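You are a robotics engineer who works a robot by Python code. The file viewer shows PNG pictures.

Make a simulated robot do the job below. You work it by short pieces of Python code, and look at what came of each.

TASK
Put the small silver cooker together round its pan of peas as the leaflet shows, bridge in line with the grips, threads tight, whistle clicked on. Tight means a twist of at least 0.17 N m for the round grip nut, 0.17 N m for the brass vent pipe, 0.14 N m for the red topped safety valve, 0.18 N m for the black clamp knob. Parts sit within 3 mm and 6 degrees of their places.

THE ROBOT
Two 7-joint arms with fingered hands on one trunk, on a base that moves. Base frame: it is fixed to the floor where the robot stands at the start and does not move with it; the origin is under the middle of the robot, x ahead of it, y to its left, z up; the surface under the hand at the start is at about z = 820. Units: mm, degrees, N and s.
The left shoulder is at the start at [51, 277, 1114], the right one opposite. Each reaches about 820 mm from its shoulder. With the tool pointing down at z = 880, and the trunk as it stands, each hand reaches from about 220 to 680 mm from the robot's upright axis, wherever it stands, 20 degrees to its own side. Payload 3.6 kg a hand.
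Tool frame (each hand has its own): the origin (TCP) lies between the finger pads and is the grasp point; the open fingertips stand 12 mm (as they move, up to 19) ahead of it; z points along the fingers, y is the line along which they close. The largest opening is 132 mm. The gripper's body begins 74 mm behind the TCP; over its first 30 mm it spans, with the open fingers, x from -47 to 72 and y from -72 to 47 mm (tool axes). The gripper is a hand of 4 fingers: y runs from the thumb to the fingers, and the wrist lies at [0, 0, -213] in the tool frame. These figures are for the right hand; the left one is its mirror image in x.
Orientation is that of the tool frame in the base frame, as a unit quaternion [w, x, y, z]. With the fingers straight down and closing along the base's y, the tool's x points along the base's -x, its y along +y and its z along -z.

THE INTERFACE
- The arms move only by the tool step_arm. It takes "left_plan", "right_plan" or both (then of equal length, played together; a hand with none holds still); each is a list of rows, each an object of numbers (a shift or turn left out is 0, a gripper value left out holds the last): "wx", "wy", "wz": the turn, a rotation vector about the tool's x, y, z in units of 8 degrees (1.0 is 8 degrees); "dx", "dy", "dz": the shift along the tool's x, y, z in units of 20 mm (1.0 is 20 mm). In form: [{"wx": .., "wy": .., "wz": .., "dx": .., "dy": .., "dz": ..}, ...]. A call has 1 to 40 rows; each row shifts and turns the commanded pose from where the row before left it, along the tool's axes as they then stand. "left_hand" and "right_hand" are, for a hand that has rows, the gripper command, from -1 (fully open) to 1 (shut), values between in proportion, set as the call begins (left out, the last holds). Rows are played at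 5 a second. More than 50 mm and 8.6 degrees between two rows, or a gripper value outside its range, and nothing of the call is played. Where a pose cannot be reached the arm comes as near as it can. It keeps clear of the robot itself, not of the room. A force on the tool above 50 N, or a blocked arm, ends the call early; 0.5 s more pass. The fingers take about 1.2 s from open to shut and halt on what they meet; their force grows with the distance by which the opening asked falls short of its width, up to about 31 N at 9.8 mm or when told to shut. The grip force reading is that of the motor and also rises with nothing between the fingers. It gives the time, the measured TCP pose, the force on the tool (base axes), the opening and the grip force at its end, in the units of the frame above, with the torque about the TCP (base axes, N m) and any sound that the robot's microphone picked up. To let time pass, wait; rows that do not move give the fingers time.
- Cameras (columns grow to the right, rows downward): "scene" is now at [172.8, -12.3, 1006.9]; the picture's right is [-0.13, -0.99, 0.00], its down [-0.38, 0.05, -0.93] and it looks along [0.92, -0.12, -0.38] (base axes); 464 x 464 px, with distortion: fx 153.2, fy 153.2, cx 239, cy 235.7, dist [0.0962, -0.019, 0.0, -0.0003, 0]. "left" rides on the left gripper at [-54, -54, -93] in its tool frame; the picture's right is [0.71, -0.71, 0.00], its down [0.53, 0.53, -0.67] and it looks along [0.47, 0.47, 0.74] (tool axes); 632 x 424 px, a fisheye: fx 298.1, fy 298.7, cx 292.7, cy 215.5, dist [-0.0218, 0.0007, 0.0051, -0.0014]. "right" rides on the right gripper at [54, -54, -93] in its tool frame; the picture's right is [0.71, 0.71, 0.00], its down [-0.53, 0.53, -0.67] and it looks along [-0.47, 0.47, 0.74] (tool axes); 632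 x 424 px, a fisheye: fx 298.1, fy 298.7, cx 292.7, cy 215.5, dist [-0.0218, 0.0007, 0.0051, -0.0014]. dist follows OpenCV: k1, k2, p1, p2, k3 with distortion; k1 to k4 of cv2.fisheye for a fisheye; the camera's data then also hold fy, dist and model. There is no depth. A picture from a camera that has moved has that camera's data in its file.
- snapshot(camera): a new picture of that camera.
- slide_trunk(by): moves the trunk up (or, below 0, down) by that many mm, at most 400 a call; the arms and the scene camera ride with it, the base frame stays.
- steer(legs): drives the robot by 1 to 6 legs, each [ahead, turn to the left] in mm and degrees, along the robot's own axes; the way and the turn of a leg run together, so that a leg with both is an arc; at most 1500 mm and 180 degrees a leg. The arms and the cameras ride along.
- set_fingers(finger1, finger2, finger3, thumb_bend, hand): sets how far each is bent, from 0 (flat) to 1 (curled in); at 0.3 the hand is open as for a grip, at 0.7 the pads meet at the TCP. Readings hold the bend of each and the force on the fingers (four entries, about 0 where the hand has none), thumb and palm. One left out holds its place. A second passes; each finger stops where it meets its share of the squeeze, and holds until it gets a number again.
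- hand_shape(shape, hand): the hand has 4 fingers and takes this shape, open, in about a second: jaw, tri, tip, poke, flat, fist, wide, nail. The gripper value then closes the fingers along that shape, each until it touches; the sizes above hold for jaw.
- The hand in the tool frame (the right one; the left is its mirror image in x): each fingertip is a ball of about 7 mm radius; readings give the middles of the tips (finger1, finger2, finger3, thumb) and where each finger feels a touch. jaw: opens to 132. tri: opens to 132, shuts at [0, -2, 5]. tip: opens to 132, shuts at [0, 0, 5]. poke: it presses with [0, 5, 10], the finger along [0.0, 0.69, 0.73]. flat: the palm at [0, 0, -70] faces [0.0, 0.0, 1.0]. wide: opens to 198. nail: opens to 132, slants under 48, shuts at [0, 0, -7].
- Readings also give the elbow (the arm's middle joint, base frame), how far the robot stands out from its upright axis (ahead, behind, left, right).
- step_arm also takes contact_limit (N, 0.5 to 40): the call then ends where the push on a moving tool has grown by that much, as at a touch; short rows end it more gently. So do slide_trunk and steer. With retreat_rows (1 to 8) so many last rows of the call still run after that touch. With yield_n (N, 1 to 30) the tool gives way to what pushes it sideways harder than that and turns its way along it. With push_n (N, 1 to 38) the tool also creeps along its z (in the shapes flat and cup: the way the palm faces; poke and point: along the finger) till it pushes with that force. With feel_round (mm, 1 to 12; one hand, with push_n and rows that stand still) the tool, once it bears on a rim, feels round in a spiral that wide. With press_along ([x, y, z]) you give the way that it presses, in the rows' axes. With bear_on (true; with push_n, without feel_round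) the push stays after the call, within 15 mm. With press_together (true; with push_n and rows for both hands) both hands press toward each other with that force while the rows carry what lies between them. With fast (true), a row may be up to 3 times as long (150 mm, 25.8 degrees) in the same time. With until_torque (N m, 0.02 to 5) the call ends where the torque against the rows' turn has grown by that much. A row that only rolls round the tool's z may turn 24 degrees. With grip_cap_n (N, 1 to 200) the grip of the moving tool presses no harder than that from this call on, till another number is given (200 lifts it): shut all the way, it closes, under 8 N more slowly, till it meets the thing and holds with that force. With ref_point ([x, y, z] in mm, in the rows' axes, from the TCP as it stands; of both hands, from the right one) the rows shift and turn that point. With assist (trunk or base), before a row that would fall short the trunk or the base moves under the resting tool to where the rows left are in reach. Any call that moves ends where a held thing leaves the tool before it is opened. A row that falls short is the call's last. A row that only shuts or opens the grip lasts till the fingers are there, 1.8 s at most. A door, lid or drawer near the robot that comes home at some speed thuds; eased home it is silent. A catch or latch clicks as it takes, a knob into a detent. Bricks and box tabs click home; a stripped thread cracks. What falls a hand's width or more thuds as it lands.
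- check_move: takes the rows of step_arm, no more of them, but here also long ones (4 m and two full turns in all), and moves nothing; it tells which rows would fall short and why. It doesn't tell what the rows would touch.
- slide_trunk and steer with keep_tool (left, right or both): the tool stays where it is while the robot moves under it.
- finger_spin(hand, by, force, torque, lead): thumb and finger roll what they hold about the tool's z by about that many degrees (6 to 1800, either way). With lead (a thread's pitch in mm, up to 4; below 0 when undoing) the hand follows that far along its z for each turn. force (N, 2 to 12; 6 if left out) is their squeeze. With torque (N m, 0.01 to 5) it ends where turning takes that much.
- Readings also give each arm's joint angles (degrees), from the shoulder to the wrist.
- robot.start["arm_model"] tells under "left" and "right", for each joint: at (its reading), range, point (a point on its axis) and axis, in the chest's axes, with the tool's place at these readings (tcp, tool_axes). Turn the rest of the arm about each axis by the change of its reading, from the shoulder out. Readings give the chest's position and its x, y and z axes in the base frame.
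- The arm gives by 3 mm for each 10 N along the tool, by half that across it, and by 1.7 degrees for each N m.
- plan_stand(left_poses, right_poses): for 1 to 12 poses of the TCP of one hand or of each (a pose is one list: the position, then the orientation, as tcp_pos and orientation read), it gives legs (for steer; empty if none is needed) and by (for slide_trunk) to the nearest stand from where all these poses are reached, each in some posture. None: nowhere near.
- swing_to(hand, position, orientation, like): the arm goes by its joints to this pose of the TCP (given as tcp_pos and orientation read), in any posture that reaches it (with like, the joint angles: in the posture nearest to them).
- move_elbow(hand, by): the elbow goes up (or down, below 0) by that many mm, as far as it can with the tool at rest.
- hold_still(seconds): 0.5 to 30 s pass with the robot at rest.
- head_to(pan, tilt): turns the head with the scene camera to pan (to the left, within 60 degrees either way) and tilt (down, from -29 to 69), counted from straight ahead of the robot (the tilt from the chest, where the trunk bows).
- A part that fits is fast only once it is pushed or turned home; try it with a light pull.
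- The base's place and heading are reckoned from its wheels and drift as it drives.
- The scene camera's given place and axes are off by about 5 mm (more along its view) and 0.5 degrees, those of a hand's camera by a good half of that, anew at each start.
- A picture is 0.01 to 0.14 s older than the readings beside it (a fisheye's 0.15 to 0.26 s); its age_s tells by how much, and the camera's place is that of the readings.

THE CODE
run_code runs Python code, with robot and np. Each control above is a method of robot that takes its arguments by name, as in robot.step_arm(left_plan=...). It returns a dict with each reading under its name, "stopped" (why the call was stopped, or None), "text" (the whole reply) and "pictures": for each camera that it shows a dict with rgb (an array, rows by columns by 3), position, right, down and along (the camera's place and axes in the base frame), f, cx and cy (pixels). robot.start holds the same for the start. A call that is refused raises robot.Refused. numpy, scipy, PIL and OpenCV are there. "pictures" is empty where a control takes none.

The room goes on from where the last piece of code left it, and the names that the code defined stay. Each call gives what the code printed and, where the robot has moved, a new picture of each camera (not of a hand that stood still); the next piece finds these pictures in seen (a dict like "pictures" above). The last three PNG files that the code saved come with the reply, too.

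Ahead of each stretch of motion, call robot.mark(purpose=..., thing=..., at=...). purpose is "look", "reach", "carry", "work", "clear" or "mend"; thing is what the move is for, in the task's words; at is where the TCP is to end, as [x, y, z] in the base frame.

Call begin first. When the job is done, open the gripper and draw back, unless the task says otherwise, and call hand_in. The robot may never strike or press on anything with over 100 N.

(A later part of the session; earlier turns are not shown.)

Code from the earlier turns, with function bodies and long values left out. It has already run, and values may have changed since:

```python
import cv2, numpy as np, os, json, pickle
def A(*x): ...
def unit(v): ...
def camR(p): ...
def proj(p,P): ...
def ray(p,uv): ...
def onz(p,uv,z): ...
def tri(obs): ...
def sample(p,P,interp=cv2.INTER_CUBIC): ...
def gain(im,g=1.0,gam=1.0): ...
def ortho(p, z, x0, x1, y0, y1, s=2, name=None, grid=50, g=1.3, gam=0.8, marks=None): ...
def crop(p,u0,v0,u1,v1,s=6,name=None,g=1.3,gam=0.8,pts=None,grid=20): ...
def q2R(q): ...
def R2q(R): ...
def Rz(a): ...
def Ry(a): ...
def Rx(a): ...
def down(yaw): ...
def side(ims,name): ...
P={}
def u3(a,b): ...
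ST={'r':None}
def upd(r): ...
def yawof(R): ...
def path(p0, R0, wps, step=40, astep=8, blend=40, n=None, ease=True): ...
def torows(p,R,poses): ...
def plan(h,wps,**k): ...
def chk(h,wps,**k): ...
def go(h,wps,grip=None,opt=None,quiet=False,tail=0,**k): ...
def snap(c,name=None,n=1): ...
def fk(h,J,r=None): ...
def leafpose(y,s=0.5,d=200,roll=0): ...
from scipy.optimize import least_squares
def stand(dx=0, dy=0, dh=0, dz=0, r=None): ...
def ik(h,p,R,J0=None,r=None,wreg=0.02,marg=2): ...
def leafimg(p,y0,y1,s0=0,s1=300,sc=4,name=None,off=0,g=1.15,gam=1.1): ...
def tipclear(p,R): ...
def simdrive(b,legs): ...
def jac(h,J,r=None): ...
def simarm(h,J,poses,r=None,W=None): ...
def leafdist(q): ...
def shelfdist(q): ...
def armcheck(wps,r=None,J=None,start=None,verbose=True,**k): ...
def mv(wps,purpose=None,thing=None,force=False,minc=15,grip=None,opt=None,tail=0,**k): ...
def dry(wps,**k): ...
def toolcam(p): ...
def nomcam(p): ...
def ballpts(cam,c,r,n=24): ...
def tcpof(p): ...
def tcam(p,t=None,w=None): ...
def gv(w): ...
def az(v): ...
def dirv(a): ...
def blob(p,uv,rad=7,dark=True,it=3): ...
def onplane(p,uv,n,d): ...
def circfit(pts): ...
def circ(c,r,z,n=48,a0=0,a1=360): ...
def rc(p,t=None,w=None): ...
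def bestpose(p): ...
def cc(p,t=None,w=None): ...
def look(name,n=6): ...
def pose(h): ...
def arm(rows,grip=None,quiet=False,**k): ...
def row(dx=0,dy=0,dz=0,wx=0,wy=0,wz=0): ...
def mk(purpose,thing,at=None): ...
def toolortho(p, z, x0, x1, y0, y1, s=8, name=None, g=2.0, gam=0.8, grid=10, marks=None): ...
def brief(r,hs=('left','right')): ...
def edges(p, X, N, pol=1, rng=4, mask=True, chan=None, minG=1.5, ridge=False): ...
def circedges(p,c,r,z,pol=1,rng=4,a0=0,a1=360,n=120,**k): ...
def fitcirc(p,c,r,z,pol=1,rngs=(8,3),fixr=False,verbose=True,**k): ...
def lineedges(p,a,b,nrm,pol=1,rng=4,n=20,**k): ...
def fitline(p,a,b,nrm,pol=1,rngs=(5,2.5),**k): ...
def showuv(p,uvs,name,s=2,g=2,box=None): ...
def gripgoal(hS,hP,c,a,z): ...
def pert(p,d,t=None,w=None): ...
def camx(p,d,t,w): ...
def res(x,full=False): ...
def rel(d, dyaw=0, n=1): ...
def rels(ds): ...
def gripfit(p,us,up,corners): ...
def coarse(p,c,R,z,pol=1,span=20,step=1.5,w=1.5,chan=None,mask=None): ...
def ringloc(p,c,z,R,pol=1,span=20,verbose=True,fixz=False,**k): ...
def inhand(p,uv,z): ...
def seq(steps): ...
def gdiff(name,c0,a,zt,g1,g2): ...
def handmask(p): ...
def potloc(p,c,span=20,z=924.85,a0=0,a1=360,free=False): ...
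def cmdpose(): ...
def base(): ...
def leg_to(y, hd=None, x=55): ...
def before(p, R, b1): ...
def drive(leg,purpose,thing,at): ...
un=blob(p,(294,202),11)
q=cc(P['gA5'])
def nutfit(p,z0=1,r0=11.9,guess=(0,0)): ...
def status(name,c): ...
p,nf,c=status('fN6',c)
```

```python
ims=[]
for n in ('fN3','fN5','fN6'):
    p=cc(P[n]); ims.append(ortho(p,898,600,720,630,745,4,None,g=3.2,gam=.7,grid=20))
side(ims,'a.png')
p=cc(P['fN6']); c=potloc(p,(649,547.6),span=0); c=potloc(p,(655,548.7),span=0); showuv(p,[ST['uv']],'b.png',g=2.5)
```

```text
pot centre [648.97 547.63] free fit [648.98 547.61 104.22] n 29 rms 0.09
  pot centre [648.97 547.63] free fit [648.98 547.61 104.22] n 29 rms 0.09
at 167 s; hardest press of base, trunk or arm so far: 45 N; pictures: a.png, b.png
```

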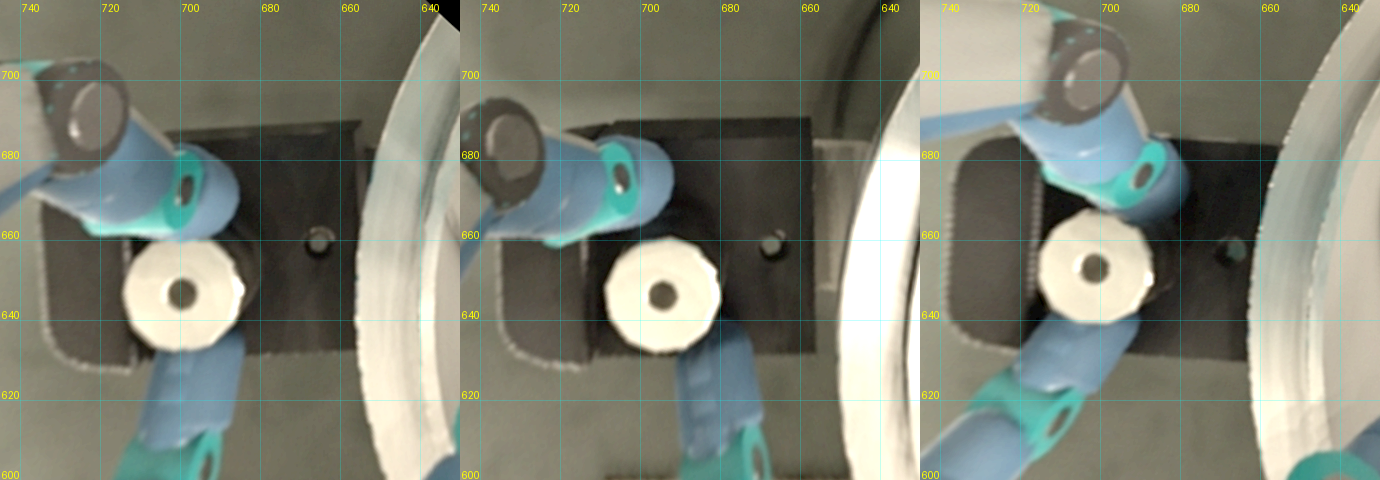

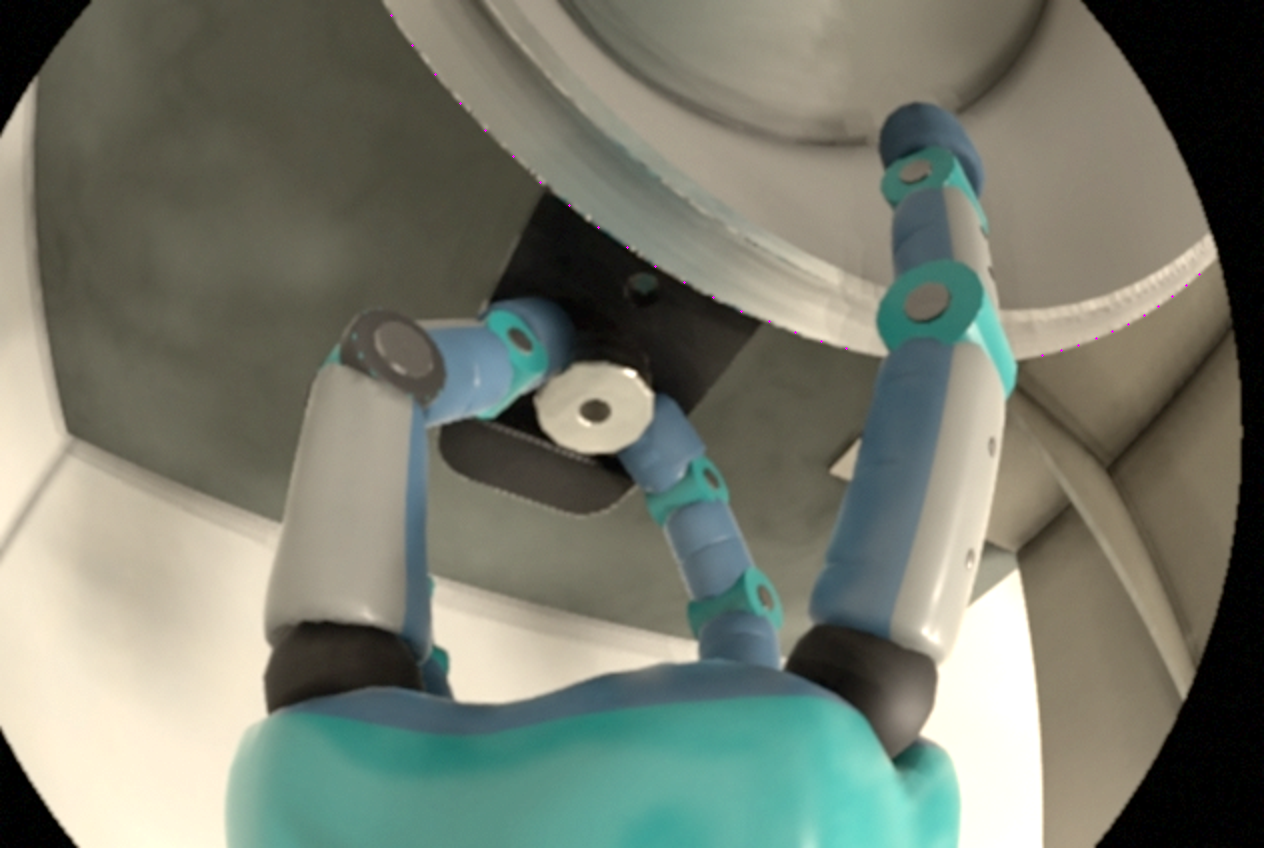

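```python
b=ST['r']['right_bend']; print(b)
r=upd(robot.set_fingers(hand='right',finger1=0,finger3=0,finger2=b[1]-.05,thumb_bend=b[3]-.05)); brief(r,'right'); print(r['right_bend'])
r=arm([row(dz=-2,wz=-14),row(wz=-14),row(wz=-14)],quiet=True); print(r['right_finger forces'],r['right_force'])
p,nf,c=status('fN7',c)
```

```text
[0.25, 0.65, 0.27, 0.64]
t 167.9 base [49.9, 197.8, 89.7] trunk -501.0
  right p [658.7, 688.9, 912.9] yaw 68.4 tilt [0.4 0.3] F [0.2, 0.4, 2.6] T [0.0, -0.05, 0.02] w 86.2 g 1.4 fingers
     ff [0.0, 0.1, 0.0, 0.0, 2.7, 0.1] tips [[97.9, 0.5, -10.9], [0.2, 23.1, 4.9], [-93.4, 0.2, -7.1], [0.0, -21.3, 5.5]] J [ 60  71 -74  51 100 -72 -77] elb z 1206.2
  >> left_mean force: [-0.07, -0.1, -0.02]
  >> right_mean force: [0.05, -0.23, 2.27]
  >> right_touch: [-, -, -, [1.9, -22.8, 12.3]]
[0.02, 0.6, 0.07, 0.61]
Traceback (most recent call last):
  File "code68", line 4, in <module>
    r=arm([row(dz=-2,wz=-14),row(wz=-14),row(wz=-14)],quiet=True); print(r['right_finger forces'],r['right_force'])
Refused: row 1 steps farther than a row can; nothing moved
at 168 s; hardest press of base, trunk or arm so far: 45 N; pictures: scene, right
```

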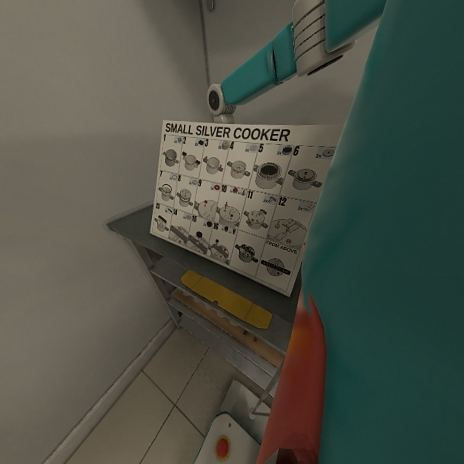

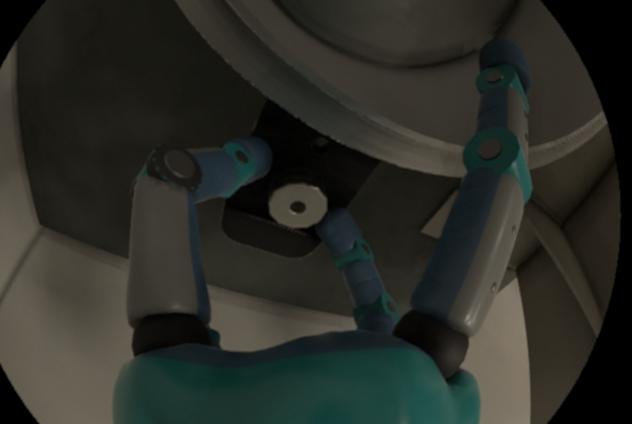

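```python
p,nf,c=status('fN7',c)
def tiltfit(p,c,uv=None,R=104.2,z=924.85):
    if uv is None: uv=fitcirc(p,c,R,z,1,rngs=(8,4,2),verbose=False)[2]
    def f(x):
        n=unit([x[3]/57.3,x[4]/57.3,1]); X=onplane(p,uv,n,n@x[:3]); return np.r_[(np.linalg.norm(X-x[:3],axis=1)-R)/.2,x[3:]/2]
    s=least_squares(f,[c[0],c[1],z,0,0],loss='soft_l1'); sd=np.sqrt(np.diag(np.linalg.inv(s.jac.T@s.jac))); return s.x,sd
for n,c0 in (('fN3',(661,547)),('fN4',(661,547)),('fN5',(655,548.7)),('fN6',(649,547.6)),('fN7',(649,547.6))):
    q=cc(P[n]); print(n,*tiltfit(q,c0),q['tp'])
side([crop(cc(P['fN6']),200,80,400,280,4,g=3,grid=20),crop(p,200,80,400,280,4,g=3,grid=20)],'a.png')
```

```text
look fN7 tcp [658.8 688.5 912.8] yaw 68.3 tilt [0.4 0.3]
  nut tool [ 0.06  0.3  -2.35] world [658.52 688.58 915.14]
  pot centre [653.86 547.73] free fit [654.32 546.13 105.61] n 28 rms 0.09
  axis 88.1 R 140.9
fN3 [660.92 547.01 925.29  -0.28   0.24] [0.88 0.41 1.79 0.73 0.22] [658.72 687.49 919.75]
fN4 [661.27 548.22 924.87   0.09   0.19] [0.89 0.42 1.85 0.77 0.22] [658.91 688.62 918.04]
fN5 [658.75 549.07 928.3   -0.93  -0.52] [1.05 0.14 1.   0.29 0.2 ] [657.98 688.6  914.69]
fN6 [649.58 548.34 922.13   1.55  -0.52] [0.63 0.52 2.13 1.19 0.72] [658.36 689.18 912.28]
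fN7 [654.9  547.65 925.     0.6    0.17] [0.72 0.48 1.8  1.04 0.77] [658.84 688.55 912.79]
at 168 s; hardest press of base, trunk or arm so far: 45 N; pictures: a.png
```

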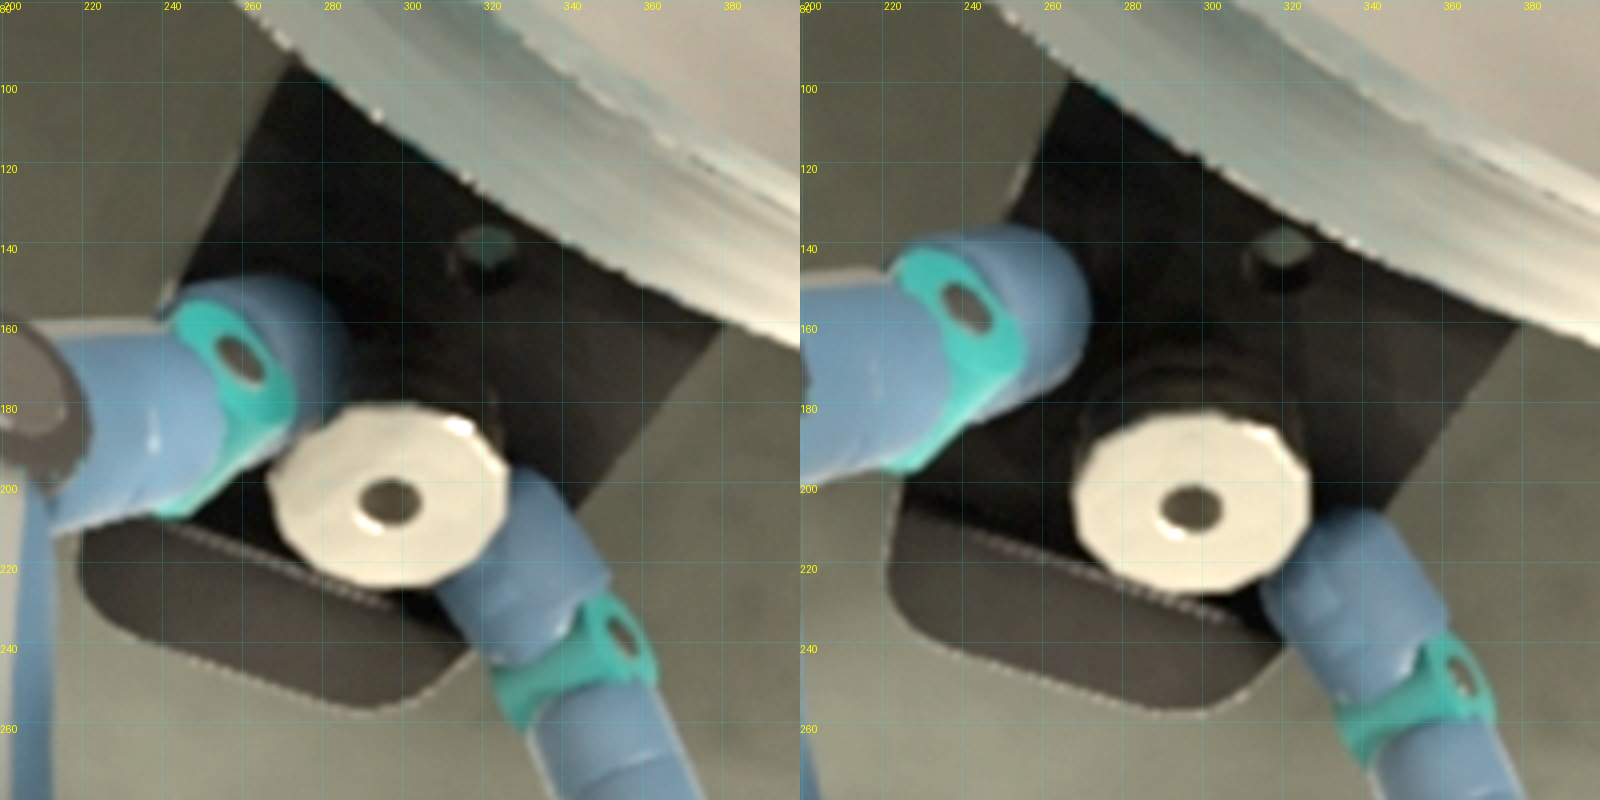

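```python
def rolls(a,dz=0,mx=None):
    mx=mx or (8 if dz else 20); n=int(np.ceil(abs(a)/mx)); return [row(wz=a/n,dz=dz/n) for i in range(n)]
r=arm([row(dz=-3.5,wz=-4)]+rolls(-46),quiet=True); print(r['right_finger forces'],r['right_force'])
p,nf,c=status('fN8',c)
r=upd(robot.set_fingers(hand='right',finger2=0.70,thumb_bend=0.70)); brief(r,'right'); print(r['right_bend'])
r=arm(rolls(60),until_torque=0.1)
p,nf,c=status('fN9',c); crop(p,200,80,400,280,4,'a.png',g=3,grid=20)
```

```text
[0.0, 0.0, 0.0, 0.0, 0.0, 0.0] [-0.6, 0.0, 0.8]
  look fN8 tcp [658.4 688.4 914.1] yaw 118.4 tilt [0.4 0.1]
  nut tool [ 0.34 -0.44 -1.45] world [658.93 688.27 915.56]
  pot centre [653.54 547.55] free fit [654.21 546.9  104.82] n 32 rms 0.24
  axis 87.8 R 140.8
t 170.7 base [49.9, 197.8, 89.7] trunk -501.0
  right p [661.1, 690.4, 916.4] yaw 118.2 tilt [0.5 0.1] F [3.9, 3.4, 5.2] T [-0.08, 0.17, -0.03] w 85.7 g 11.5 fingers
     ff [0.1, 12.8, 0.0, 0.0, 9.7, 0.1] tips [[97.9, 0.5, -10.9], [0.1, 18.7, 9.8], [-90.1, -0.2, -3.9], [0.2, -12.3, 7.8]] J [  58   70  -70   51   97  -74 -127] elb z 1203.4
  >> left_mean force: [0.01, 0.17, 0.13]
  >> right_mean force: [0.89, 0.79, 2.49]
  >> right_touch: [-, [-0.2, 18.5, 14.3], -, [-0.8, -6.9, 7.0]]
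[0.0, 0.61, 0.11, 0.69]
t 171.9 base [49.9, 197.7, 89.7] trunk -501.0
  right p [657.8, 687.1, 915.9] yaw 58.3 tilt [0. 0.] F [-0.8, -5.4, 5.1] T [0.07, 0.21, 0.09] w 84.9 g 12.1 fingers
     ff [0.0, 14.8, 0.0, 0.0, 9.7, 0.1] tips [[97.9, 0.5, -10.9], [0.5, 23.2, 8.6], [-89.1, -0.4, -3.2], [-0.6, -8.0, 6.1]] J [ 60  71 -75  52 100 -73 -68] elb z 1207.8
  >> right_touch: [-, [-0.1, 20.9, 13.3], -, [0.0, -3.3, 6.1]]
  look fN9 tcp [658.2 687.2 916.3] yaw 58.4 tilt [0. 0.]
  nut tool [-0.74  6.88  2.68] world [652.72 691.49 913.64]
  pot centre [651.82 549.69] free fit [651.65 550.67 103.35] n 31 rms 0.09
  axis 89.6 R 141.8
at 172 s; hardest press of base, trunk or arm so far: 45 N; pictures: scene, right, a.png
```

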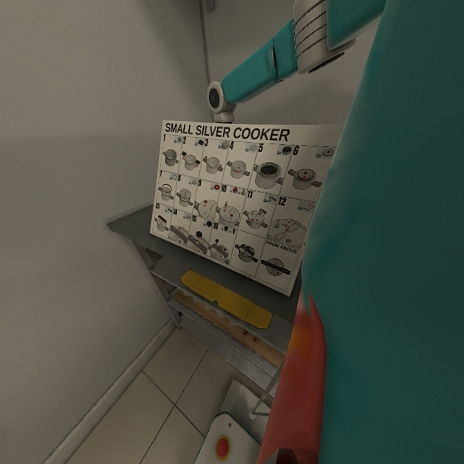

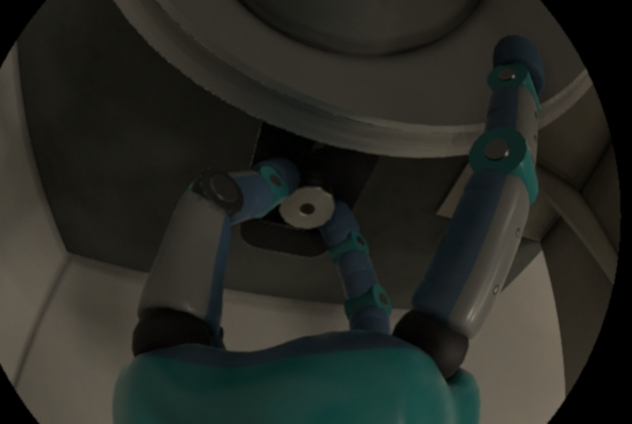

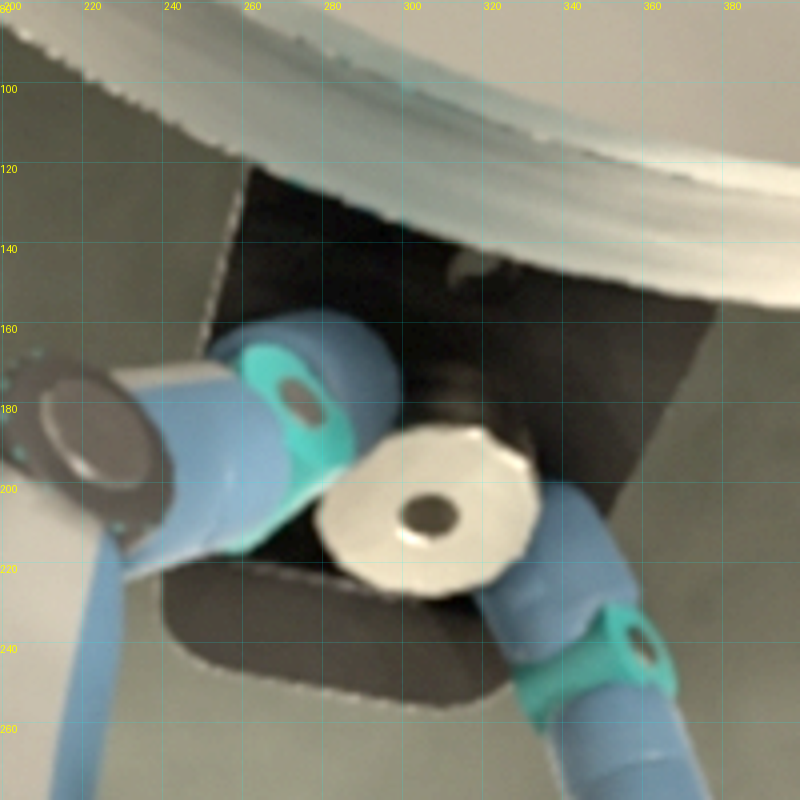

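```python
mk('mend','round grip nut')
r=arm([row(dz=-1.5)],quiet=True)
r=arm([row()],grip=gv(42))
p=look('fN10'); nf,_=nutfit(p,guess=(0,4)); w=p['tp']+p['tR']@nf; c=potloc(p,c,span=0); print(nf,w,az(w-c),np.linalg.norm((w-c)[:2])); crop(p,200,80,400,280,4,'a.png',g=3,grid=20)
```

```text
t 173.7 base [49.9, 197.8, 89.7] trunk -501.0
  right p [659.5, 689.2, 915.7] yaw 58.4 tilt [0.4 0.1] F [-0.2, 0.3, -0.6] T [-0.02, 0.01, 0.01] w 42.6 g 0.1 tip
     ff [0.1, 0.0, 0.1, 0.1, 0.1, 0.0] tips [[96.2, 0.4, -10.2], [-0.1, 29.0, 5.2], [-92.3, -0.1, -6.6], [0.1, -27.9, 5.4]] J [ 60  71 -75  52 100 -73 -67] elb z 1208.9
  >> left_mean force: [0.07, -0.08, 0.16]
  >> right_mean force: [0.02, -1.67, 1.93]
  look fN10 tcp [658.9 689.3 915. ] yaw 58.4 tilt [0.4 0.1]
  pot centre [655.09 549.87] free fit [654.94 550.61 103.56] n 32 rms 0.10
[1.29 5.44 0.8 ] [653.55 691.1  914.22] 90.62193737012984 141.23353940555643
at 174 s; hardest press of base, trunk or arm so far: 45 N; pictures: scene, right, a.png
```

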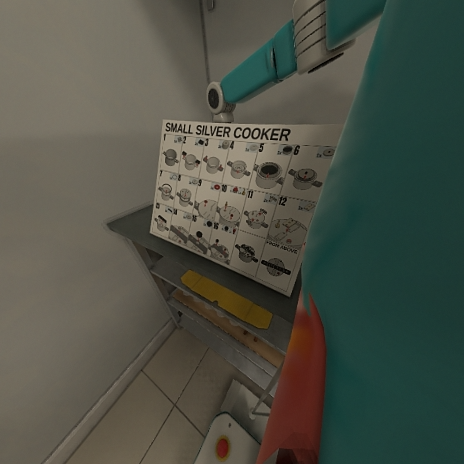

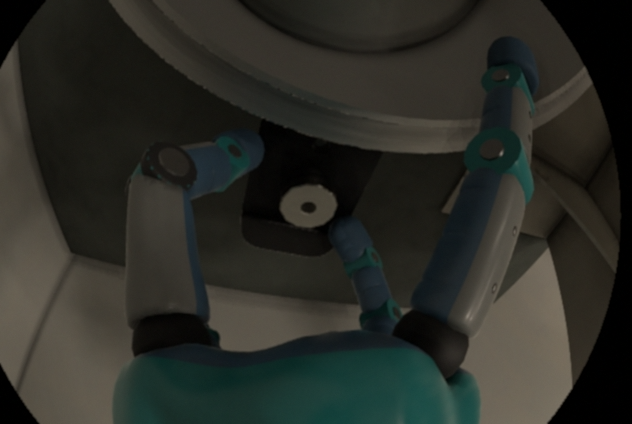

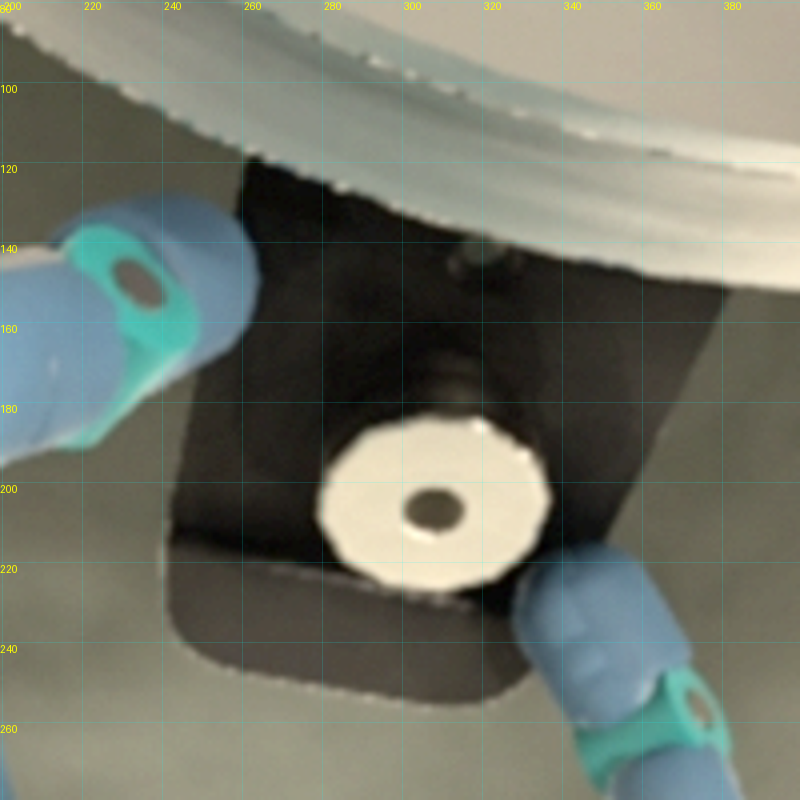

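```python
def see_nut(guess=(0,0),z0=1):
    p=cc(snap('right',None,3)); ST['best']=(ST['r']['time_s'],p['tp'],p['tR']); nf,_=nutfit(p,z0=z0,guess=guess); return p,nf
def strokes(n,c,axis,sgn=1,hi=22,lo=-16,zt=1.2,tq=0.1,cap=14,opened=False,guess=(0,0)):
    # sgn: hand yaw = axis + theta
    for i in range(n):
        p,nf=see_nut(guess); guess=(0,0); w=p['tp']+p['tR']@nf
        c=potloc(p,c,span=0) if False else A(*fitcirc(p,c,104.2,924.85,1,rngs=(8,4,2),verbose=False,fixr=True)[0],924.85)
        ax=az(w-c); ax=ax+360*round((axis-ax)/360); back=(ax+hi-yawof(p['tR'])+180)%360-180
        d=nf-A(0,0,zt); d=np.where(abs(d)>.5,d,0)
        rows=([] if opened else [row()])+[row(dx=d[0],dy=d[1],dz=d[2],wz=-min(8,back))]+(rolls(-(back-8)) if back>8 else []); opened=False
        mk('work','round grip nut'); r=arm(rows,grip=gv(32),quiet=True); ff0=max(r['right_finger forces'])
        p2,nf2=see_nut()
        if np.hypot(*nf2[:2])>1.6 or abs(nf2[2]-zt)>1.6:
            d=nf2-A(0,0,zt); r=arm([row(dx=d[0]*.8,dy=d[1]*.8,dz=d[2]*.8)],quiet=True)
        r=arm([row()]+rolls(hi-lo),grip=1.0,grip_cap_n=cap,until_torque=tq,quiet=True)
        print('t %.1f nut'%r['time_s'],w.round(1),'axis %.1f'%ax,'pre',nf2.round(1),'ff0 %.1f'%ff0,'yaw %.0f'%yawof(q2R(r['right_orientation'])),'F',r['right_force'],'Tz',r['right_torque'][2],'ff',r['right_finger forces'],'f1',r['right_fingertips'][0][0],r['stopped'])
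        if r['stopped']: break
    return r,c
r,c=strokes(4,c,90,opened=True,guess=(1.3,5.4))
p,nf,c=status('fN11',c); crop(p,200,80,400,280,3,'a.png',g=3,grid=20)
```

```text
t 176.5 nut [653.6 691.1 914.3] axis 90.6 pre [-0.4 -0.1  0.9] ff0 0.1 yaw 74 F [-1.2, 0.6, -0.5] Tz -0.02 ff [0.0, 13.0, 0.1, 0.0, 11.9, 0.0] f1 85.9 None
t 180.7 nut [653.1 691.  914.5] axis 90.2 pre [-1.2 -0.7  2.3] ff0 0.1 yaw 74 F [-1.5, -1.3, -0.3] Tz 0.02 ff [0.1, 12.7, 0.0, 0.1, 12.0, 0.1] f1 83.9 None
t 184.5 nut [653.6 691.  914.5] axis 89.2 pre [0.5 0.2 1.2] ff0 0.1 yaw 73 F [-0.5, -1.3, -0.3] Tz 0.04 ff [0.1, 12.6, 0.0, 0.1, 12.4, 0.0] f1 84.3 None
t 189.4 nut [653.6 691.5 913.9] axis 86.7 pre [ 1.  -0.3  0.7] ff0 0.1 yaw 71 F [-0.2, 2.3, -1.4] Tz 0.03 ff [0.1, 11.3, 0.0, 0.1, 11.1, 0.0] f1 83.3 None
  look fN11 tcp [653.  691.2 915.6] yaw 70.5 tilt [0.5 0.1]
  nut tool [0.07 0.01 1.05] world [652.93 691.17 914.57]
  pot centre [653.93 550.39] free fit [654.31 549.28 105.17] n 28 rms 0.08
  axis 90.4 R 140.8
at 189 s; hardest press of base, trunk or arm so far: 45 N; pictures: scene, right, a.png
```

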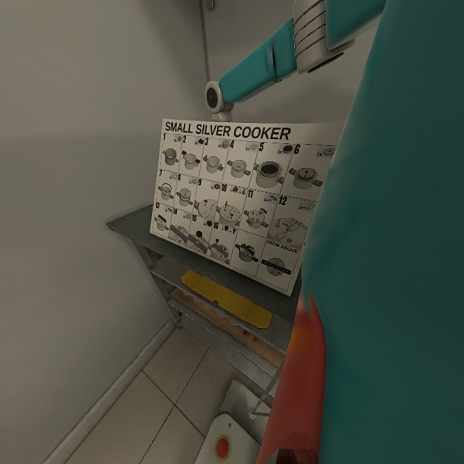

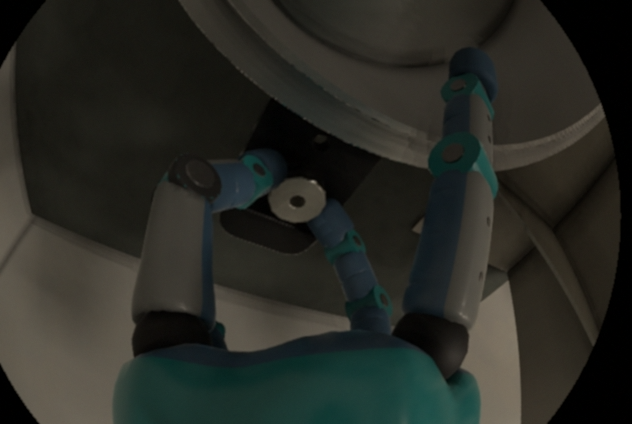

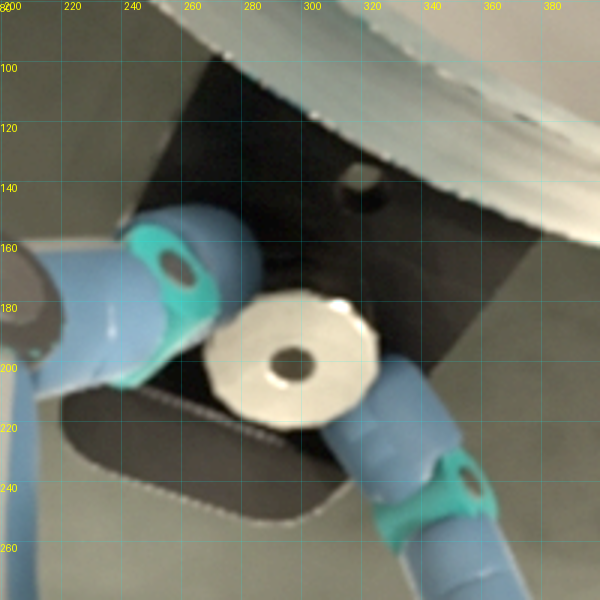

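```python
def gap(p,ax,guess=(0,0),show=False):
    nf,_=nutfit(p,guess=guess); w=p['tp']+p['tR']@nf; cam=p['position']; u=dirv(ax); v=dirv(ax+90)
    zl=904.0
    e0=A(w[0],w[1],zl)+42.5*u
    a,b,uv=fitline(p,e0-12*v,e0+12*v,u,pol=-1,rngs=(9,3),mask=False,n=24)
    d=unit(b-a); n_=A(d[1],-d[0],0); n_*=np.sign(n_@u)
    rr=unit(w-cam); k=(rr@n_)/rr[2]                   # along-axis shift per mm of height
    w0=cam+rr*(zl-cam[2])/rr[2]
    return (a-w0)@n_,k,w[2],len(uv),az(n_)
for n,ax,g in (('fN3',91.5,(0,0)),('fN4',91.5,(0,0)),('fN5',88.8,(0,0)),('fN6',86.5,(0,0)),('fN7',88,(0,0)),('fN8',88,(0,0)),('fN9',89.6,(0,7)),('fN10',90.6,(1,5)),('fN11',90.4,(0,0))):
    try:
        s_,k,z,m,a_=gap(cc(P[n]),ax,g); print(n,'dist %.2f k %.2f zsize %.1f n %d axis %.1f'%(s_,k,z,m,a_),'top z %.2f'%(904+(s_-42.5)/k))
    except Exception as e: print(n,e)
q=cc(P['gA5']); print(onplane(tcam(q),A([(230,250),(245,258.5)]),(0,0,1),-4.3),inhand(q,(306,200),-.3))
```

```text
fN3 dist 30.87 k -0.62 zsize 918.6 n 24 axis 97.6 top z 922.61
fN4 dist 32.31 k -0.62 zsize 917.2 n 24 axis 97.1 top z 920.43
fN5 dist 36.85 k -0.35 zsize 915.1 n 19 axis 94.5 top z 920.21
fN6 dist 34.59 k -0.74 zsize 913.9 n 24 axis 86.1 top z 914.74
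fN7 dist 33.97 k -0.77 zsize 915.1 n 24 axis 90.0 top z 915.08
fN8 dist 40.89 k -0.22 zsize 915.6 n 17 axis 89.9 top z 911.42
fN9 dist 33.65 k -0.80 zsize 913.6 n 24 axis 86.2 top z 915.13
fN10 dist 33.93 k -0.79 zsize 914.2 n 24 axis 86.9 top z 914.85
fN11 dist 35.57 k -0.70 zsize 914.6 n 24 axis 87.4 top z 913.86
[[-39.36  -4.45  -4.3 ]
 [-39.05   4.32  -4.3 ]] [ 3.74  1.45 -0.3 ]
at 189 s; hardest press of base, trunk or arm so far: 45 N; pictures: none, as the robot has not moved
```

```python
def strokes(n,axis,hi=25,lo=-21,zt=1.2,tq=0.1,cap=14,opened=False,guess=(0,0),thing='round grip nut'):
    for i in range(n):
        p,nf=see_nut(guess); guess=(0,0); w=p['tp']+p['tR']@nf
        try: g=gap(p,axis); gz=904+(g[0]-42.5)/g[1]; ga=g[4]
        except Exception: gz=ga=0
        back=(axis+hi-yawof(p['tR'])+180)%360-180
        d=nf-A(0,0,zt); d=np.where(abs(d)>.5,d,0); F=A(ST['r']['right_force'])
        rows=([] if opened else [row()])+[row(dx=d[0],dy=d[1],dz=d[2],wz=-min(8,back))]+(rolls(-(back-8)) if back>8 else []); opened=False
        mk('work',thing); r=arm(rows,grip=gv(32),quiet=True); ff0=max(r['right_finger forces'])
        p2,nf2=see_nut()
        if np.hypot(*nf2[:2])>1.8 or abs(nf2[2]-zt)>1.8:
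            d=nf2-A(0,0,zt); r=arm([row(dx=d[0]*.8,dy=d[1]*.8,dz=d[2]*.8)],quiet=True)
        r=arm([row()]+rolls(hi-lo,mx=16),grip=1.0,grip_cap_n=cap,until_torque=tq,quiet=True)
        print('t %.1f nut'%r['time_s'],w.round(1),'lip z %.1f ax %.1f'%(gz,ga),'pre',nf2.round(1),'ff0 %.1f'%ff0,'yaw %.0f'%yawof(q2R(r['right_orientation'])),'F',r['right_force'],'Tz',r['right_torque'][2],'ff',r['right_finger forces'],'f1',r['right_fingertips'][0][0],r['stopped'])
        if r['stopped']: break
    return r
r=strokes(8,90)
p,nf,c=status('fN12',c); crop(p,200,80,400,280,3,'a.png',g=3,grid=20)
```

```text
t 194.6 nut [652.9 691.2 914.6] lip z 913.9 ax 87.6 pre [-0.5 -0.3  2.2] ff0 0.1 yaw 69 F [0.6, -2.4, 0.4] Tz 0.08 ff [0.0, 11.2, 0.0, 0.0, 11.7, 0.0] f1 82.6 None
t 198.8 nut [652.8 691.3 913.4] lip z 913.8 ax 79.1 pre [ 0.6 -0.2  1.6] ff0 0.1 yaw 69 F [1.7, 0.8, -0.1] Tz 0.06 ff [0.1, 11.6, 0.0, 0.1, 12.2, 0.1] f1 84.8 None
t 203.5 nut [653.  691.1 913.3] lip z 913.4 ax 82.6 pre [-0.5  0.6  1.6] ff0 0.1 yaw 69 F [0.9, -1.2, -2.1] Tz 0.0 ff [0.0, 11.4, 0.1, 0.1, 12.3, 0.0] f1 77.6 None
t 208.9 nut [651.2 692.3 913. ] lip z 913.9 ax 87.7 pre [1.2 0.1 1.5] ff0 0.1 yaw 69 F [1.6, -1.2, 0.7] Tz 0.0 ff [0.0, 12.4, 0.0, 0.0, 14.2, 0.0] f1 75.7 None
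t 212.7 nut [651.3 692.2 913.8] lip z 913.8 ax 88.0 pre [-0.3 -0.3  1.9] ff0 0.1 yaw 69 F [0.3, -2.0, 0.0] Tz 0.0 ff [0.1, 13.3, 0.0, 0.0, 14.1, 0.0] f1 85.1 None
t 217.7 nut [650.8 692.9 913.1] lip z 913.3 ax 84.8 pre [0.4 0.3 0.4] ff0 0.1 yaw 69 F [0.2, -1.4, -1.8] Tz 0.01 ff [0.0, 12.1, 0.0, 0.0, 11.9, 0.0] f1 80.1 None
t 222.4 nut [651.2 691.7 913.4] lip z 913.5 ax 88.1 pre [ 0.4 -1.   2.3] ff0 0.1 yaw 69 F [-1.6, -2.5, -0.2] Tz 0.02 ff [0.1, 12.5, 0.0, 0.0, 12.2, 0.0] f1 79.5 None
t 226.2 nut [652.4 693.8 913.1] lip z 912.9 ax 83.2 pre [ 0.9 -1.2  0.9] ff0 0.1 yaw 69 F [0.8, 2.4, 0.0] Tz 0.01 ff [0.0, 11.7, 0.0, 0.1, 11.7, 0.1] f1 84.6 None
  look fN12 tcp [651.2 692.3 913.4] yaw 68.9 tilt [0.3 0.1]
  nut tool [-0.5  -0.5   0.56] world [651.85 692.54 912.85]
  pot centre [653.87 549.53] free fit [655.02 547.37 106.31] n 9 rms 0.40
  axis 90.8 R 143.0
at 226 s; hardest press of base, trunk or arm so far: 45 N; pictures: scene, a.png
```

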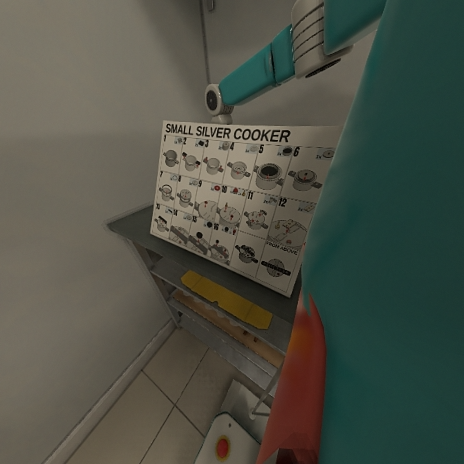

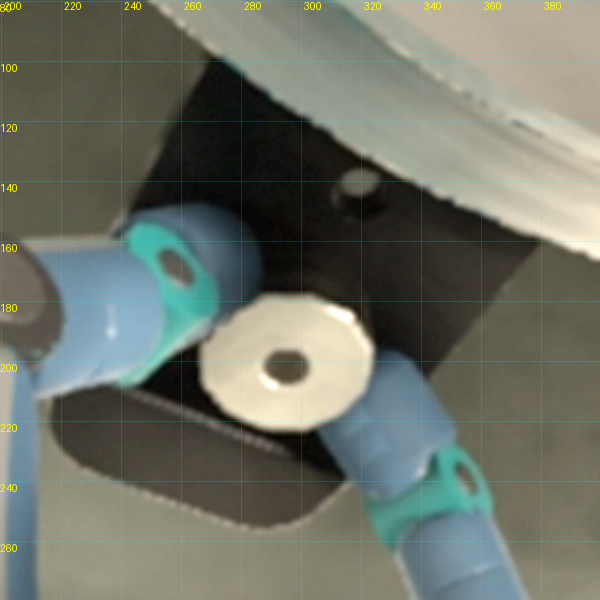

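```python
r=strokes(10,90)
p,nf,c=status('fN13',c); crop(p,200,80,400,280,3,'a.png',g=3,grid=20)
```

```text
t 230.6 nut [651.8 692.6 912.8] lip z 912.9 ax 82.3 pre [ 0.2 -1.1  2. ] ff0 0.1 yaw 69 F [-1.0, -2.5, -0.2] Tz -0.01 ff [0.0, 12.4, 0.0, 0.0, 12.5, 0.0] f1 78.3 None
t 234.8 nut [652.5 693.  912.7] lip z 913.1 ax 83.7 pre [ 0.6 -1.5  1.2] ff0 0.1 yaw 69 F [1.3, 1.8, 0.2] Tz 0.02 ff [0.0, 12.4, 0.1, 0.0, 12.8, 0.1] f1 79.4 None
t 238.8 nut [653.1 693.  912.8] lip z 911.8 ax 81.4 pre [0.3 0.3 1.1] ff0 0.0 yaw 69 F [-0.4, -2.7, -0.3] Tz 0.02 ff [0.0, 12.0, 0.0, 0.0, 12.9, 0.0] f1 84.1 None
t 243.0 nut [652.8 692.8 912.9] lip z 912.7 ax 83.1 pre [ 0.5 -0.3  0.9] ff0 0.1 yaw 69 F [1.0, -1.0, 0.4] Tz 0.02 ff [0.0, 13.1, 0.0, 0.0, 14.0, 0.0] f1 79.2 None
t 247.6 nut [652.8 692.7 911.8] lip z 912.5 ax 78.1 pre [-0.4 -0.7  1.9] ff0 0.1 yaw 69 F [1.4, 2.1, -0.1] Tz 0.03 ff [0.0, 12.7, 0.0, 0.0, 12.9, 0.1] f1 77.4 None
t 251.8 nut [651.9 692.9 911.7] lip z 913.0 ax 87.5 pre [-0.6 -1.1  0.8] ff0 0.1 yaw 69 F [2.0, -0.9, 0.5] Tz 0.01 ff [0.1, 12.0, 0.0, 0.0, 14.1, 0.0] f1 82.1 None
t 255.6 nut [651.8 693.7 911.6] lip z 911.9 ax 82.6 pre [-0.2  0.5  1.4] ff0 0.1 yaw 69 F [-0.5, -2.4, -0.5] Tz 0.02 ff [0.0, 13.4, 0.0, 0.0, 13.5, 0.0] f1 84.5 None
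t 259.2 nut [651.2 693.8 911.5] lip z 912.1 ax 80.4 pre [ 1.  -1.1  1.2] ff0 0.1 yaw 69 F [0.6, 2.6, 0.4] Tz -0.03 ff [0.1, 12.9, 0.0, 0.1, 13.0, 0.0] f1 83.4 None
t 263.5 nut [652.  692.  912.8] lip z 911.3 ax 82.9 pre [-0.5 -0.1  2.1] ff0 0.1 yaw 69 F [-1.5, 1.4, 0.2] Tz 0.02 ff [0.0, 14.6, 0.0, 0.1, 12.5, 0.0] f1 83.1 None
t 267.9 nut [652.5 692.8 911.5] lip z 912.0 ax 84.0 pre [-0.3 -0.4  1.1] ff0 0.1 yaw 69 F [2.1, -1.6, 1.5] Tz 0.05 ff [0.0, 11.9, 0.0, 0.1, 13.6, 0.1] f1 77.0 None
  look fN13 tcp [651.9 691.9 912.5] yaw 68.9 tilt [ 0.2 -0.2]
  nut tool [-0.92  0.5   1.44] world [651.81 692.92 911.06]
  pot centre [654.52 551.46] free fit [654.44 551.69 103.99] n 29 rms 0.09
  axis 91.1 R 141.5
at 268 s; hardest press of base, trunk or arm so far: 45 N; pictures: scene, a.png
```

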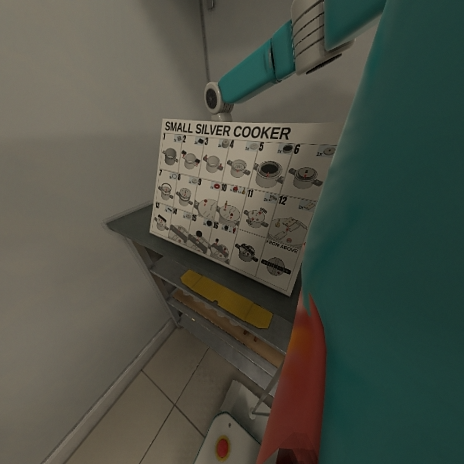

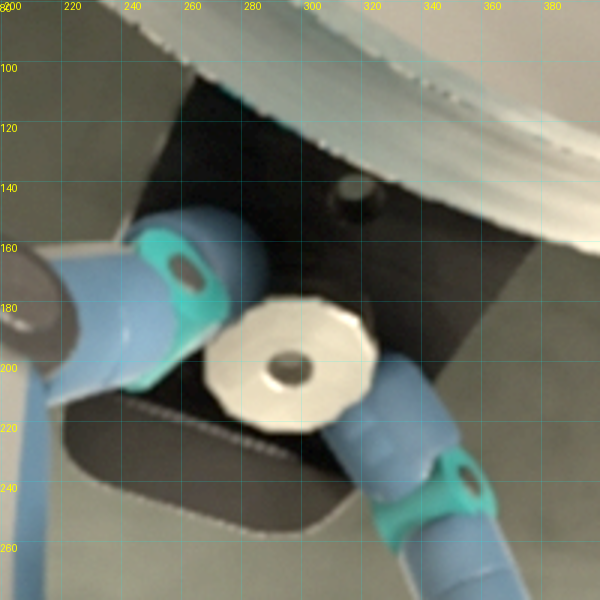

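```python
side([crop(cc(P[n]),280,186,312,218,14,g=2.2,gam=1,grid=0) for n in ('fN11','fN12','fN13')],'a.png')
q=cc(P['fA6']); h=inhand(q,(305.3,200.5),-.3); print(h)
for z in (-10,-11,-12,-13): print(z,inhand(q,(306.3,218.8),z))
```

```text
[ 3.36  1.44 -0.3 ]
-10 [  2.54   2.39 -10.  ]
-11 [  3.14   1.7  -11.  ]
-12 [  3.74   1.01 -12.  ]
-13 [  4.34   0.31 -13.  ]
at 268 s; hardest press of base, trunk or arm so far: 45 N; pictures: a.png
```

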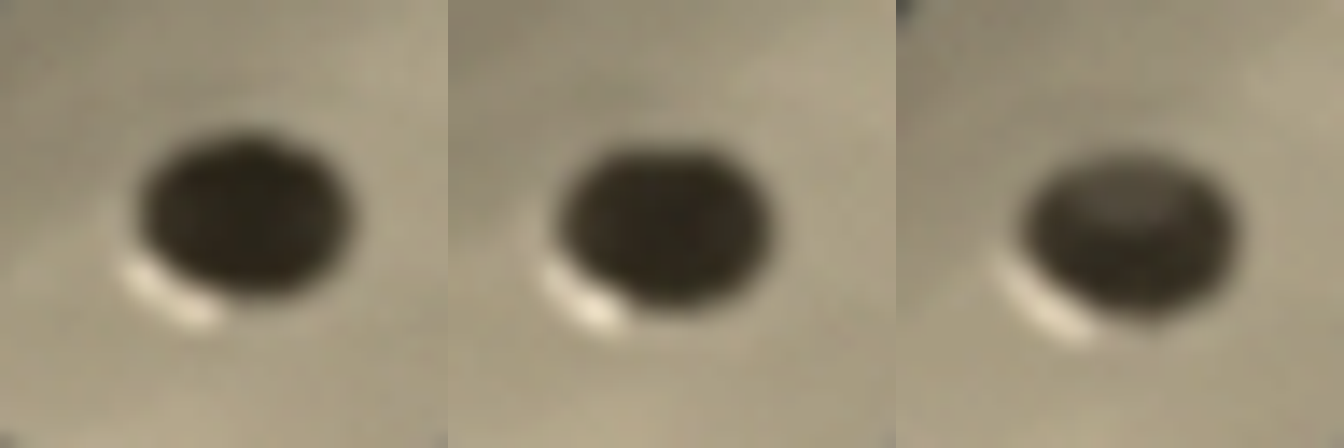

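```python
r=strokes(12,91,hi=24,lo=-20,zt=1.8)
p,nf,c=status('fN14',c); side([crop(p,200,80,400,280,3,g=3,grid=20),crop(p,280,186,312,218,14,g=2.2,gam=1,grid=0)],'a.png')
```

```text
t 272.5 nut [651.8 692.9 911.1] lip z 912.2 ax 87.2 pre [0.9 0.5 1.9] ff0 0.1 yaw 71 F [1.3, 2.5, -0.3] Tz 0.09 ff [0.1, 13.1, 0.0, 0.0, 14.0, 0.0] f1 74.2 stopped in row 4 (right hand): the torque grew by the amount asked; the commanded pose is now the measured one
  look fN14 tcp [651.5 693.3 913.1] yaw 71.4 tilt [ 0.4 -0. ]
  nut tool [0.32 0.18 1.9 ] world [651.26 693.06 911.18]
  pot centre [653.95 551.77] free fit [654.05 551.47 104.46] n 30 rms 0.11
  axis 91.1 R 141.3
at 272 s; hardest press of base, trunk or arm so far: 45 N; pictures: scene, a.png
```

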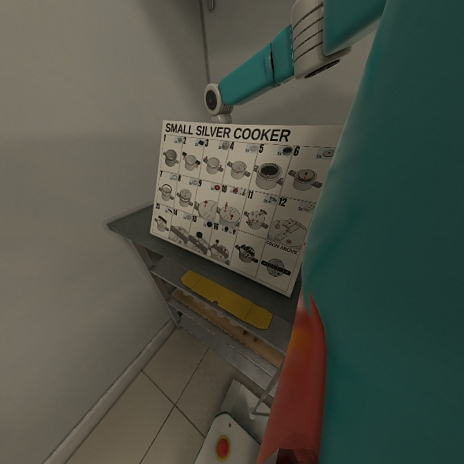

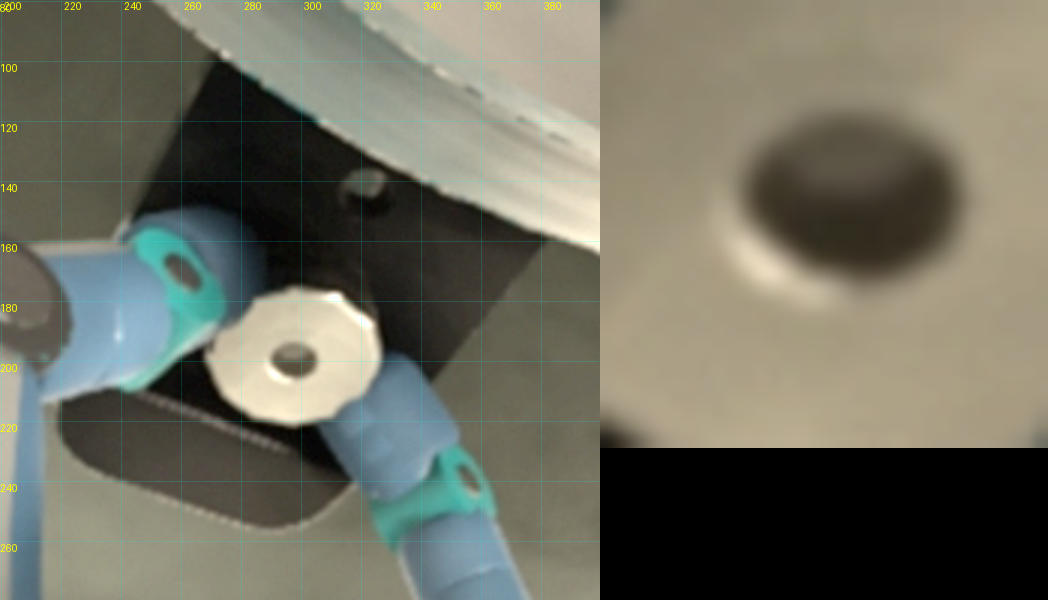

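```python
def tq(n=3):
    v=[]
    for i in range(n):
        r=upd(robot.hold_still(seconds=0.5)); v.append(r['right_torque'][2])
    print('  Tz',v,'mean %.3f'%np.mean(v),'F',r['right_force'],'ff',r['right_finger forces']); return np.mean(v)
p,nf=see_nut(); d=nf-A(0,0,1.5)
r=arm([row(),row(dx=d[0],dy=d[1],dz=d[2],wz=-8)]+rolls(-32),grip=gv(32),quiet=True)
p,nf=see_nut(); print(nf, yawof(p['tR']))
r=arm([row()]+[row(wz=3)]*11,grip=1.0,grip_cap_n=30,until_torque=0.21)
tq(2)
p,nf,c=status('fN15',c); side([crop(p,200,80,400,280,3,g=3,grid=20),crop(p,280,186,312,218,14,g=2.2,gam=1,grid=0)],'a.png')
```

```text
[ 0.1  -0.13  1.24] 111.453520910335
t 276.5 base [49.9, 197.8, 89.7] trunk -502.0
  right p [652.5, 693.3, 913.1] yaw 97.0 tilt [0.6 0.3] F [-0.5, -0.4, -0.6] T [-0.03, 0.02, -0.02] w 2.4 g 0.0 tip
     ff [0.1, 0.1, 0.0, 0.0, 0.0, 0.0] tips [[96.4, 0.0, -9.1], [0.2, 9.6, 4.9], [-95.6, 0.2, -8.0], [0.2, -7.9, 4.9]] J [  57   70  -68   52   95  -75 -104] elb z 1196.0
  >> stopped in row 8 (right hand): the held thing left the tool; the commanded pose is now the measured one
  Tz [-0.01, -0.01] mean -0.010 F [-0.3, 0.6, 0.6] ff [0.0, 0.1, 0.1, 0.0, 0.1, 0.0]
  look fN15 tcp [651.7 693.1 912.3] yaw 97.0 tilt [0.6 0.2]
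  nut tool [ 2.35 -3.39 -3.53] world [655.34 691.13 915.84]
  pot centre [651.84 551.44] free fit [651.19 552.61 103.2 ] n 6 rms 0.42
  axis 88.6 R 139.7
at 277 s; hardest press of base, trunk or arm so far: 45 N; pictures: scene, right, a.png
```

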